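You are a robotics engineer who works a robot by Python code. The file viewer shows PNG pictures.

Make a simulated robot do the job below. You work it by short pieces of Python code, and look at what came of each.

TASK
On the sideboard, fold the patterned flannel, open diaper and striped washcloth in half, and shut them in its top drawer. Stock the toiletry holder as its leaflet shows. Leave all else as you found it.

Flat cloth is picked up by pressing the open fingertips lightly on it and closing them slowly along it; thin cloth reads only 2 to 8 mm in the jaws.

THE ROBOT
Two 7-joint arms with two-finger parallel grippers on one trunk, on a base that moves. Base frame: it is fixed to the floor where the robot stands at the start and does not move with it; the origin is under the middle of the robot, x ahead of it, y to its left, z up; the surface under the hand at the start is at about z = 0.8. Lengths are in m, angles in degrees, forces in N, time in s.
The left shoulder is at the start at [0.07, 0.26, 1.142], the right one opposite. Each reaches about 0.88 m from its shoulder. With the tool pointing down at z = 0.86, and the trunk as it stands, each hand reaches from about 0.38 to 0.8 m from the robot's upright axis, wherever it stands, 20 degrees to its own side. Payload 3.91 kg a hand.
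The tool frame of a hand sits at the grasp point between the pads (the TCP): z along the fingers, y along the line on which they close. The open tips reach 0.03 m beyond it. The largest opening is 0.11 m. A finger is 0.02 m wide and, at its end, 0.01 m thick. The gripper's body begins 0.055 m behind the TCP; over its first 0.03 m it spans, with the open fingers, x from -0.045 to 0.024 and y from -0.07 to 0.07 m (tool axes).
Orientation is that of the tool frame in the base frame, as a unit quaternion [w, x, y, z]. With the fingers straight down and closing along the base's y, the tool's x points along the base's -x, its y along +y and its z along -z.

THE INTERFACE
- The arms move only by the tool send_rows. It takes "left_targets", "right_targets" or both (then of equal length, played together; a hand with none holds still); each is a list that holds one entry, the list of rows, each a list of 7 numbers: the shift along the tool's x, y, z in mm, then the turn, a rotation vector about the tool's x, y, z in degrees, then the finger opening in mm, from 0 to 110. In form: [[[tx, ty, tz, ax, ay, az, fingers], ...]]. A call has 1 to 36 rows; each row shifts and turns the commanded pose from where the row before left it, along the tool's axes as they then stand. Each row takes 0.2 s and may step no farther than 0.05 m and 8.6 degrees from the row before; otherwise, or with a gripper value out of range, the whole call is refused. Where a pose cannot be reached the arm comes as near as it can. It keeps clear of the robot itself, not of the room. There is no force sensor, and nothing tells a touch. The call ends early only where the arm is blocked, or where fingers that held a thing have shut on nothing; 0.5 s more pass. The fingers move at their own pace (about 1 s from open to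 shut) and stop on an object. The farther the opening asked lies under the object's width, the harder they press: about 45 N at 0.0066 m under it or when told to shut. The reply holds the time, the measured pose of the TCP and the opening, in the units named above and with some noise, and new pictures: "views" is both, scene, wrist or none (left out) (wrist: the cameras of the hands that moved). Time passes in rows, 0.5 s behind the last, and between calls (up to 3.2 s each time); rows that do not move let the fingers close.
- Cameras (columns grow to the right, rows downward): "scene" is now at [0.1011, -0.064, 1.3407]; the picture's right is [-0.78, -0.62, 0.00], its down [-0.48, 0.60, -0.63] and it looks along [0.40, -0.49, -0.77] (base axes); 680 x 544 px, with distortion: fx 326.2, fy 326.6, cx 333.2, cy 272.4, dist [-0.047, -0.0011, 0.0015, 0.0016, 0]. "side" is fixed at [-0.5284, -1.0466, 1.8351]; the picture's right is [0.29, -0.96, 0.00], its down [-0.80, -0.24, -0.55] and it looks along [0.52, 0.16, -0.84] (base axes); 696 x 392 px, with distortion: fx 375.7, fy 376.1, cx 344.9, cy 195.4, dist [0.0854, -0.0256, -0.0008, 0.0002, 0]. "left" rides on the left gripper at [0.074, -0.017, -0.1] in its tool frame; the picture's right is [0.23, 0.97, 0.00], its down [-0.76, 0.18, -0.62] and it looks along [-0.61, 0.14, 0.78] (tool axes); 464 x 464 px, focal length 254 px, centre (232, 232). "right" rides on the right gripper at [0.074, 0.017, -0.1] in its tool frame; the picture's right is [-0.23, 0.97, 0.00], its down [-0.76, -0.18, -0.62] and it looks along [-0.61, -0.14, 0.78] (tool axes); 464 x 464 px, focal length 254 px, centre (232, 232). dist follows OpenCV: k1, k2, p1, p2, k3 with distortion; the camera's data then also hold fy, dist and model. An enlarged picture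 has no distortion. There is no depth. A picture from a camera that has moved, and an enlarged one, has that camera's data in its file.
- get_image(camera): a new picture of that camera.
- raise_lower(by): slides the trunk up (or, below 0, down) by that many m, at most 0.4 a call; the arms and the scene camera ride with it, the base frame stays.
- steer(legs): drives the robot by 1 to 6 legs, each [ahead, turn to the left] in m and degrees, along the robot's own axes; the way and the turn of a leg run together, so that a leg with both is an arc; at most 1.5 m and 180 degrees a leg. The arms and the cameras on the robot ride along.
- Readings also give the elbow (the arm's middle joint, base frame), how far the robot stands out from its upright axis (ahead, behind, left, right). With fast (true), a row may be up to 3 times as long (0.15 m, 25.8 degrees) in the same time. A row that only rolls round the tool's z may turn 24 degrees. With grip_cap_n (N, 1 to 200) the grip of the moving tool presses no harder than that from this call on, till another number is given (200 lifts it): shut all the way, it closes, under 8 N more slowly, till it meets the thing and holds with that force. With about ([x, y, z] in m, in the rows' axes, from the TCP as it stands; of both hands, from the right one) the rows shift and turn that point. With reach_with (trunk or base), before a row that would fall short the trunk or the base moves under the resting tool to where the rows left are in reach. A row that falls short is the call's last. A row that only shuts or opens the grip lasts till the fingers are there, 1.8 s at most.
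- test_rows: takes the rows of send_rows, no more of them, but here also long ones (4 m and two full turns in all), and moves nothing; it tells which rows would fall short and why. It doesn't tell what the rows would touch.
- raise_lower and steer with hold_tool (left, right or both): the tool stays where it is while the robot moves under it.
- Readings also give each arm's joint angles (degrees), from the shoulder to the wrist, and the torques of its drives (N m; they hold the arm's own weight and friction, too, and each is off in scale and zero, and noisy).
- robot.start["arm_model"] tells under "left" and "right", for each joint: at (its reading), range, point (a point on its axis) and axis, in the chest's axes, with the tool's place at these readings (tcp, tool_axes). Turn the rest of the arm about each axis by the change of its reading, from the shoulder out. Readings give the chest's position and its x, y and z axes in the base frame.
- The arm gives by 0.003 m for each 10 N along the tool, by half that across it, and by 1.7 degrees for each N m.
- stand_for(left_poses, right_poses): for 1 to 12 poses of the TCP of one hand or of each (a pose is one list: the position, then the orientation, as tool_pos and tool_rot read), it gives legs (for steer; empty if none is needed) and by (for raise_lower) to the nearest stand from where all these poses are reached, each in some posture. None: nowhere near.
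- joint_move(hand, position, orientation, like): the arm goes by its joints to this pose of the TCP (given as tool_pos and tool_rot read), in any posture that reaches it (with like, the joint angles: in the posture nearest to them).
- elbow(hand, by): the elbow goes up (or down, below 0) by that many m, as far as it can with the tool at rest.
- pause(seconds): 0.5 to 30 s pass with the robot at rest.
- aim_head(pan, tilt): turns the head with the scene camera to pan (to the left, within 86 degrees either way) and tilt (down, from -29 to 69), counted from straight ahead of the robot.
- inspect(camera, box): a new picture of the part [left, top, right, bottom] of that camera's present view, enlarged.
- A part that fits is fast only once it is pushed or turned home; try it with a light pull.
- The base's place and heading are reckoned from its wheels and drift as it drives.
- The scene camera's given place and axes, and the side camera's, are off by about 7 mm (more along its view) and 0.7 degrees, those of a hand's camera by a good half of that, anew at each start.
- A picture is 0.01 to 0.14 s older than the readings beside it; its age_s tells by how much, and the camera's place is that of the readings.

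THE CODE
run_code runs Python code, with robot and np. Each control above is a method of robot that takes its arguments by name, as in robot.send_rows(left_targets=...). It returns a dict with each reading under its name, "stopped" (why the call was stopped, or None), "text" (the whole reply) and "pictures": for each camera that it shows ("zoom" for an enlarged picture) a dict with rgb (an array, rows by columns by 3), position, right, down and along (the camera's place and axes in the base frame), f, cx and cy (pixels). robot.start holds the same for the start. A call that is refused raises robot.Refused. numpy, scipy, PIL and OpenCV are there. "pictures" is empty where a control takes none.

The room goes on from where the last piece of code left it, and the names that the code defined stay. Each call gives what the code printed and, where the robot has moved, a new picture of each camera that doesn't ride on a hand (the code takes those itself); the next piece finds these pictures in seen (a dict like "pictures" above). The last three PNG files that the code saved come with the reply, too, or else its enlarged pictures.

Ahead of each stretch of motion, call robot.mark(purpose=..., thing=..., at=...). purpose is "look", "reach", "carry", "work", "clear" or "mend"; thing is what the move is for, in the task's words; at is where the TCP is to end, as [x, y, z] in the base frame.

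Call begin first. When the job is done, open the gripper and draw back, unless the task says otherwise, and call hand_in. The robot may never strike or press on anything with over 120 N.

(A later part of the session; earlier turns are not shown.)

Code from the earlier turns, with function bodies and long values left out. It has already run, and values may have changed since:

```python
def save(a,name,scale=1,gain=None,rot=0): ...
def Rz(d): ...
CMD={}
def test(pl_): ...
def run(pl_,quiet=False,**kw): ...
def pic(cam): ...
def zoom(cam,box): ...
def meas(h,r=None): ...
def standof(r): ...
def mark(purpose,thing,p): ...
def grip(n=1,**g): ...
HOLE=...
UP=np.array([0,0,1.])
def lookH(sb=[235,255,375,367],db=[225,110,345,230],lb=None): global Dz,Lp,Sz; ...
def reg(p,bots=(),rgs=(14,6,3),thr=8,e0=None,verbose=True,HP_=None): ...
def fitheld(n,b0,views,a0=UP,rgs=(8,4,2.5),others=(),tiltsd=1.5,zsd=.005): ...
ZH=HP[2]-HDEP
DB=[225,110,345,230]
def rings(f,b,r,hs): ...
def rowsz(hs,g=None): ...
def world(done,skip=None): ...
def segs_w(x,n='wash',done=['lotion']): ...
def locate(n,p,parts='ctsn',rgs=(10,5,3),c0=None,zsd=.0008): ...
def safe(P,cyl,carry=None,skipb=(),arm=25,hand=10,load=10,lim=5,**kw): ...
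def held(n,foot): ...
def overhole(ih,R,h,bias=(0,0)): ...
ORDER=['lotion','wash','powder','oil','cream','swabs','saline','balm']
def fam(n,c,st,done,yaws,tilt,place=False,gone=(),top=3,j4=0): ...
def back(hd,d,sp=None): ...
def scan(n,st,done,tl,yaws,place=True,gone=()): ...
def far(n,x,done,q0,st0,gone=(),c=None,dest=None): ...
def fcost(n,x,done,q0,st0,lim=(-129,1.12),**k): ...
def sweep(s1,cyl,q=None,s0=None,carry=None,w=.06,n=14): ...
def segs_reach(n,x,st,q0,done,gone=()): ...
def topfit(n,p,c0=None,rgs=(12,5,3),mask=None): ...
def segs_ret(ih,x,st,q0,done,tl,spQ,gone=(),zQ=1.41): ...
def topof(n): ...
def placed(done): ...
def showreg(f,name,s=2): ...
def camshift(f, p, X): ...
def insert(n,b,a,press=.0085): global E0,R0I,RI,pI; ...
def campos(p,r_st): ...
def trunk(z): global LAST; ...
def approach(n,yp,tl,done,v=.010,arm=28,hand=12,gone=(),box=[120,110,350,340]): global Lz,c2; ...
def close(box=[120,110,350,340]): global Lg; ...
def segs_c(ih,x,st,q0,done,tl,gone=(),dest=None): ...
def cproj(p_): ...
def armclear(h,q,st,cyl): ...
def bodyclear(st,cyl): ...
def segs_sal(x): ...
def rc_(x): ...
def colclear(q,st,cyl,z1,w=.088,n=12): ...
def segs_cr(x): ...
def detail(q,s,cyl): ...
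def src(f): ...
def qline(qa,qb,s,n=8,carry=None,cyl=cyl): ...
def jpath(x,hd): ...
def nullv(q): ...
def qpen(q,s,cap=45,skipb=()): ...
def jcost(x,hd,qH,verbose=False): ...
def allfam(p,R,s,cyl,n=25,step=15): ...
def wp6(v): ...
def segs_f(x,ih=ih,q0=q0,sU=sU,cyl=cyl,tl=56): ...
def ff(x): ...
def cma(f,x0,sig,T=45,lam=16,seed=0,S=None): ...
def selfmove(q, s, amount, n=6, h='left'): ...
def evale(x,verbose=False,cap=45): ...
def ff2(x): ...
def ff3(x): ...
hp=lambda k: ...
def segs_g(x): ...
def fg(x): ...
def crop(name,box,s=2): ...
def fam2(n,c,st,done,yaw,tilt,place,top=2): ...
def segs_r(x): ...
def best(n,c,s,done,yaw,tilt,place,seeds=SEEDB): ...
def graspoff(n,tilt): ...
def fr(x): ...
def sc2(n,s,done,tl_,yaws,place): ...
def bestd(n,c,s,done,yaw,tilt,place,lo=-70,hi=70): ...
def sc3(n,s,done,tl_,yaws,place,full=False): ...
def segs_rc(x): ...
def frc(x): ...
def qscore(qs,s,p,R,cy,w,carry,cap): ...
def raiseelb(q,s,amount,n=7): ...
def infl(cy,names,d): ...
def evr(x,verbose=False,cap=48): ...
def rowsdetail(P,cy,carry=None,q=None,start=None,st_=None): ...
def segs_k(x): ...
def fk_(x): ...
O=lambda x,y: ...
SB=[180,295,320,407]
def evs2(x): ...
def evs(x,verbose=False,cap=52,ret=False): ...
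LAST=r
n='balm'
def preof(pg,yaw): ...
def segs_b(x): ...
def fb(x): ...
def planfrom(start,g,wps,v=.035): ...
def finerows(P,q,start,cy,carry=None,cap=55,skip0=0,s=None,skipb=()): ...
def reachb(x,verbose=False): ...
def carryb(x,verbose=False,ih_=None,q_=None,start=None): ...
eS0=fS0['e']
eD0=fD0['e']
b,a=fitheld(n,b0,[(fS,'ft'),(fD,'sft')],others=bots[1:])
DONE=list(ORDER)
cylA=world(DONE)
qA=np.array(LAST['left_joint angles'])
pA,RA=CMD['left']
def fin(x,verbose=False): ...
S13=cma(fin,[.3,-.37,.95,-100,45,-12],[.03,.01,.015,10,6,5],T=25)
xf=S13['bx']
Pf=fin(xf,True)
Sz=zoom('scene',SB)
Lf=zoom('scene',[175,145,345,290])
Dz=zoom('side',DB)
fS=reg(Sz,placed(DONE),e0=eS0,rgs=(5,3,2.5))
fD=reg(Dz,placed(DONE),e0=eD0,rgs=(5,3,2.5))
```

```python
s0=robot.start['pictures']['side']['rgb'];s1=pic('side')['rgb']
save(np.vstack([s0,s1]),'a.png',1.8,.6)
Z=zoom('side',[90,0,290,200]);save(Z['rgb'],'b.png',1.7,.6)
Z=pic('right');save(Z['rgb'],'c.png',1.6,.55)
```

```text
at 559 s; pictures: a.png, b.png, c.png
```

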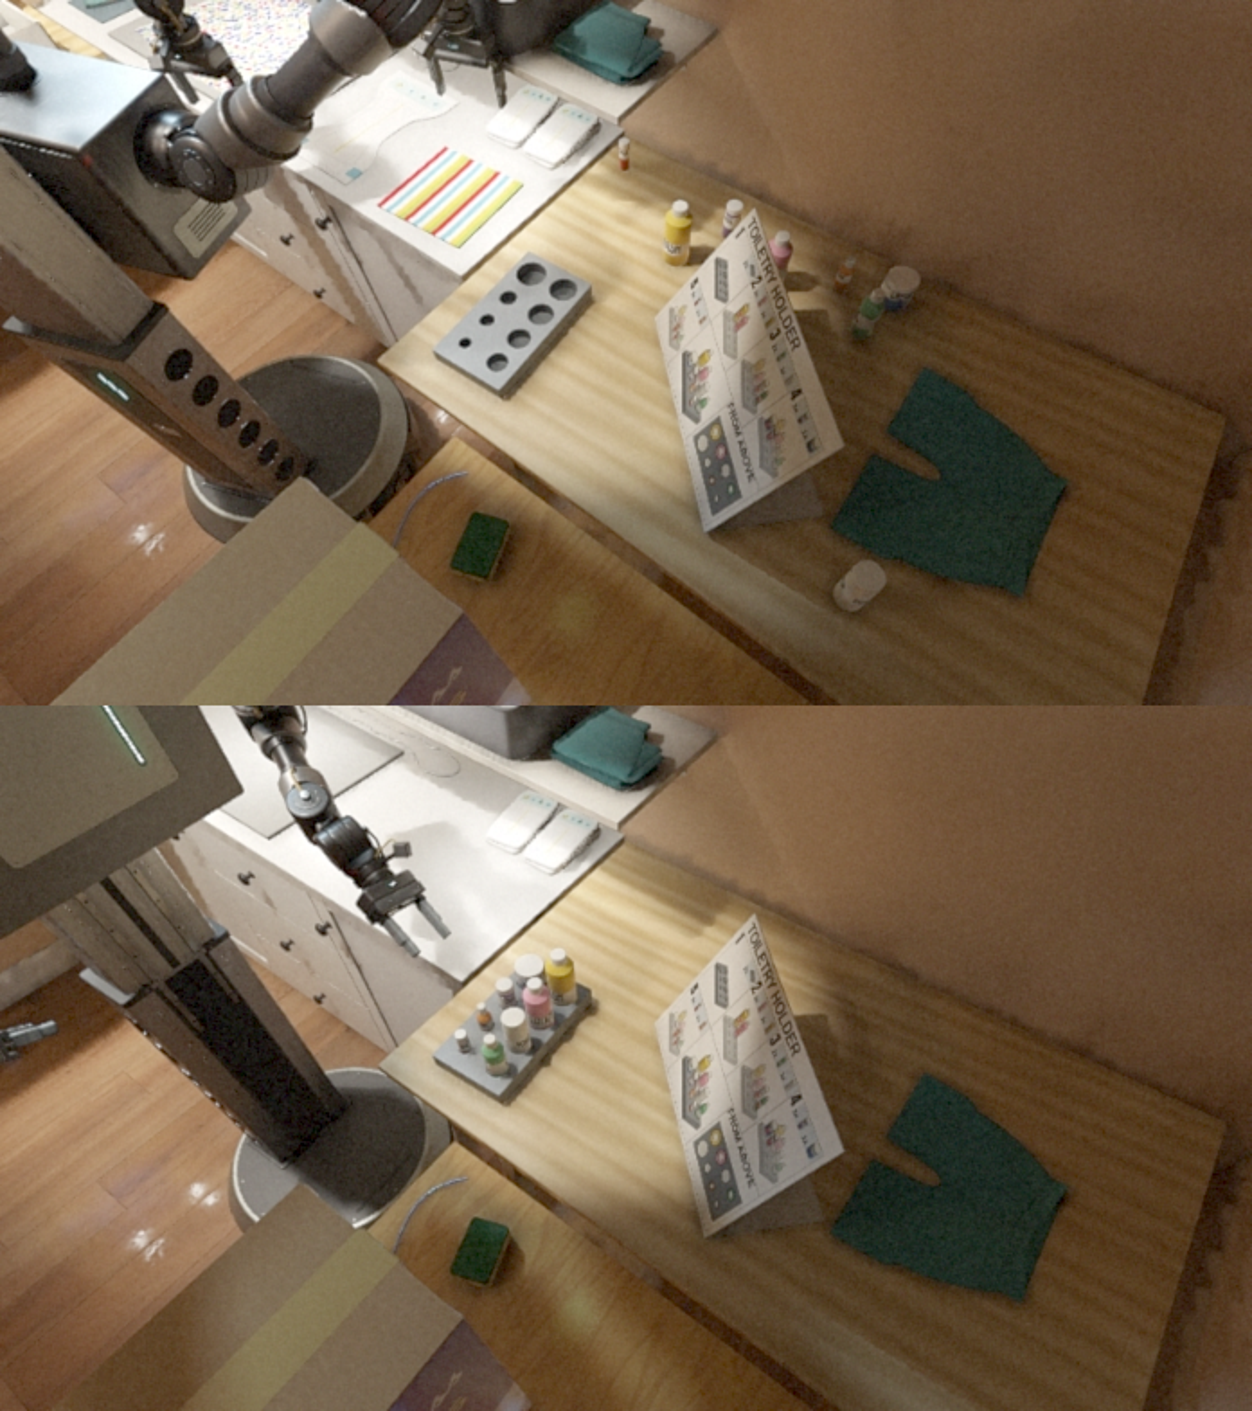

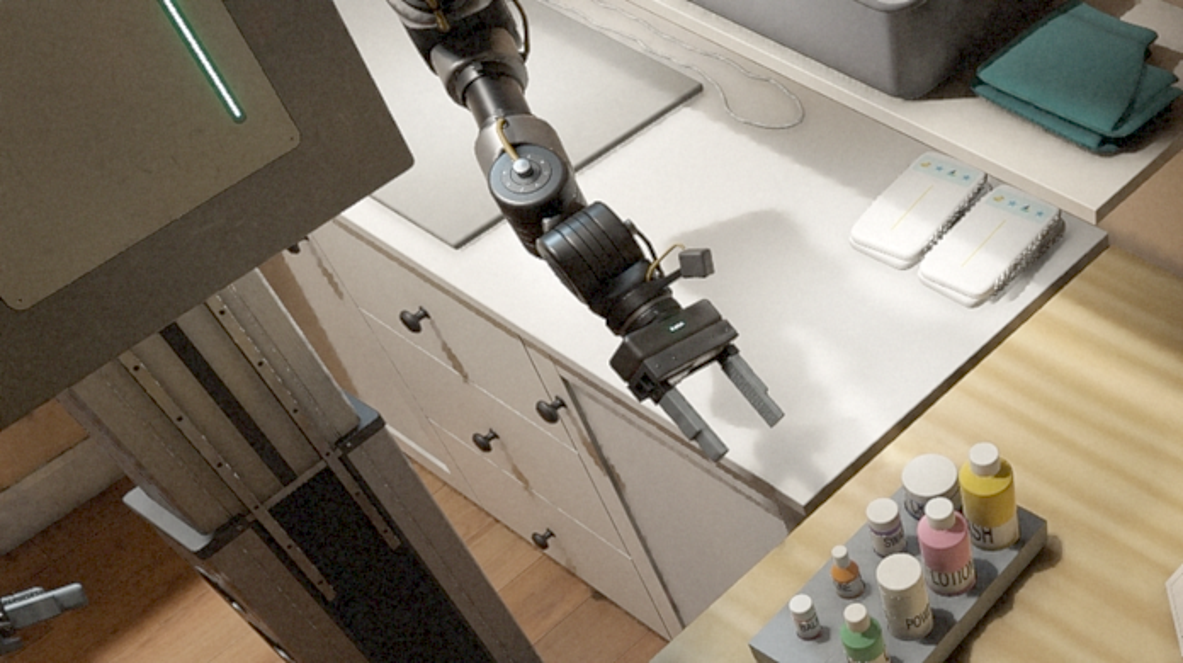

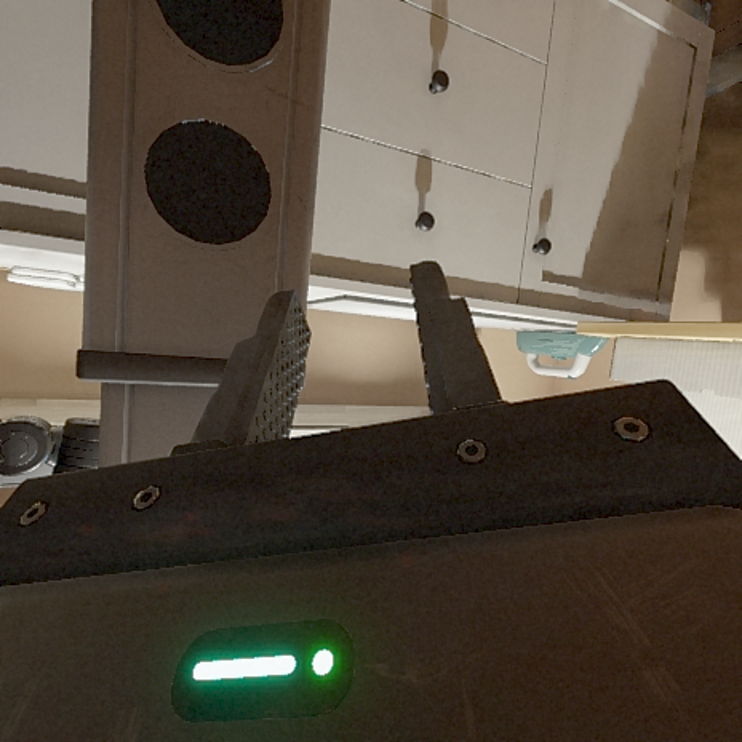

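Request:
hand_in()

```text
Handed in.
```

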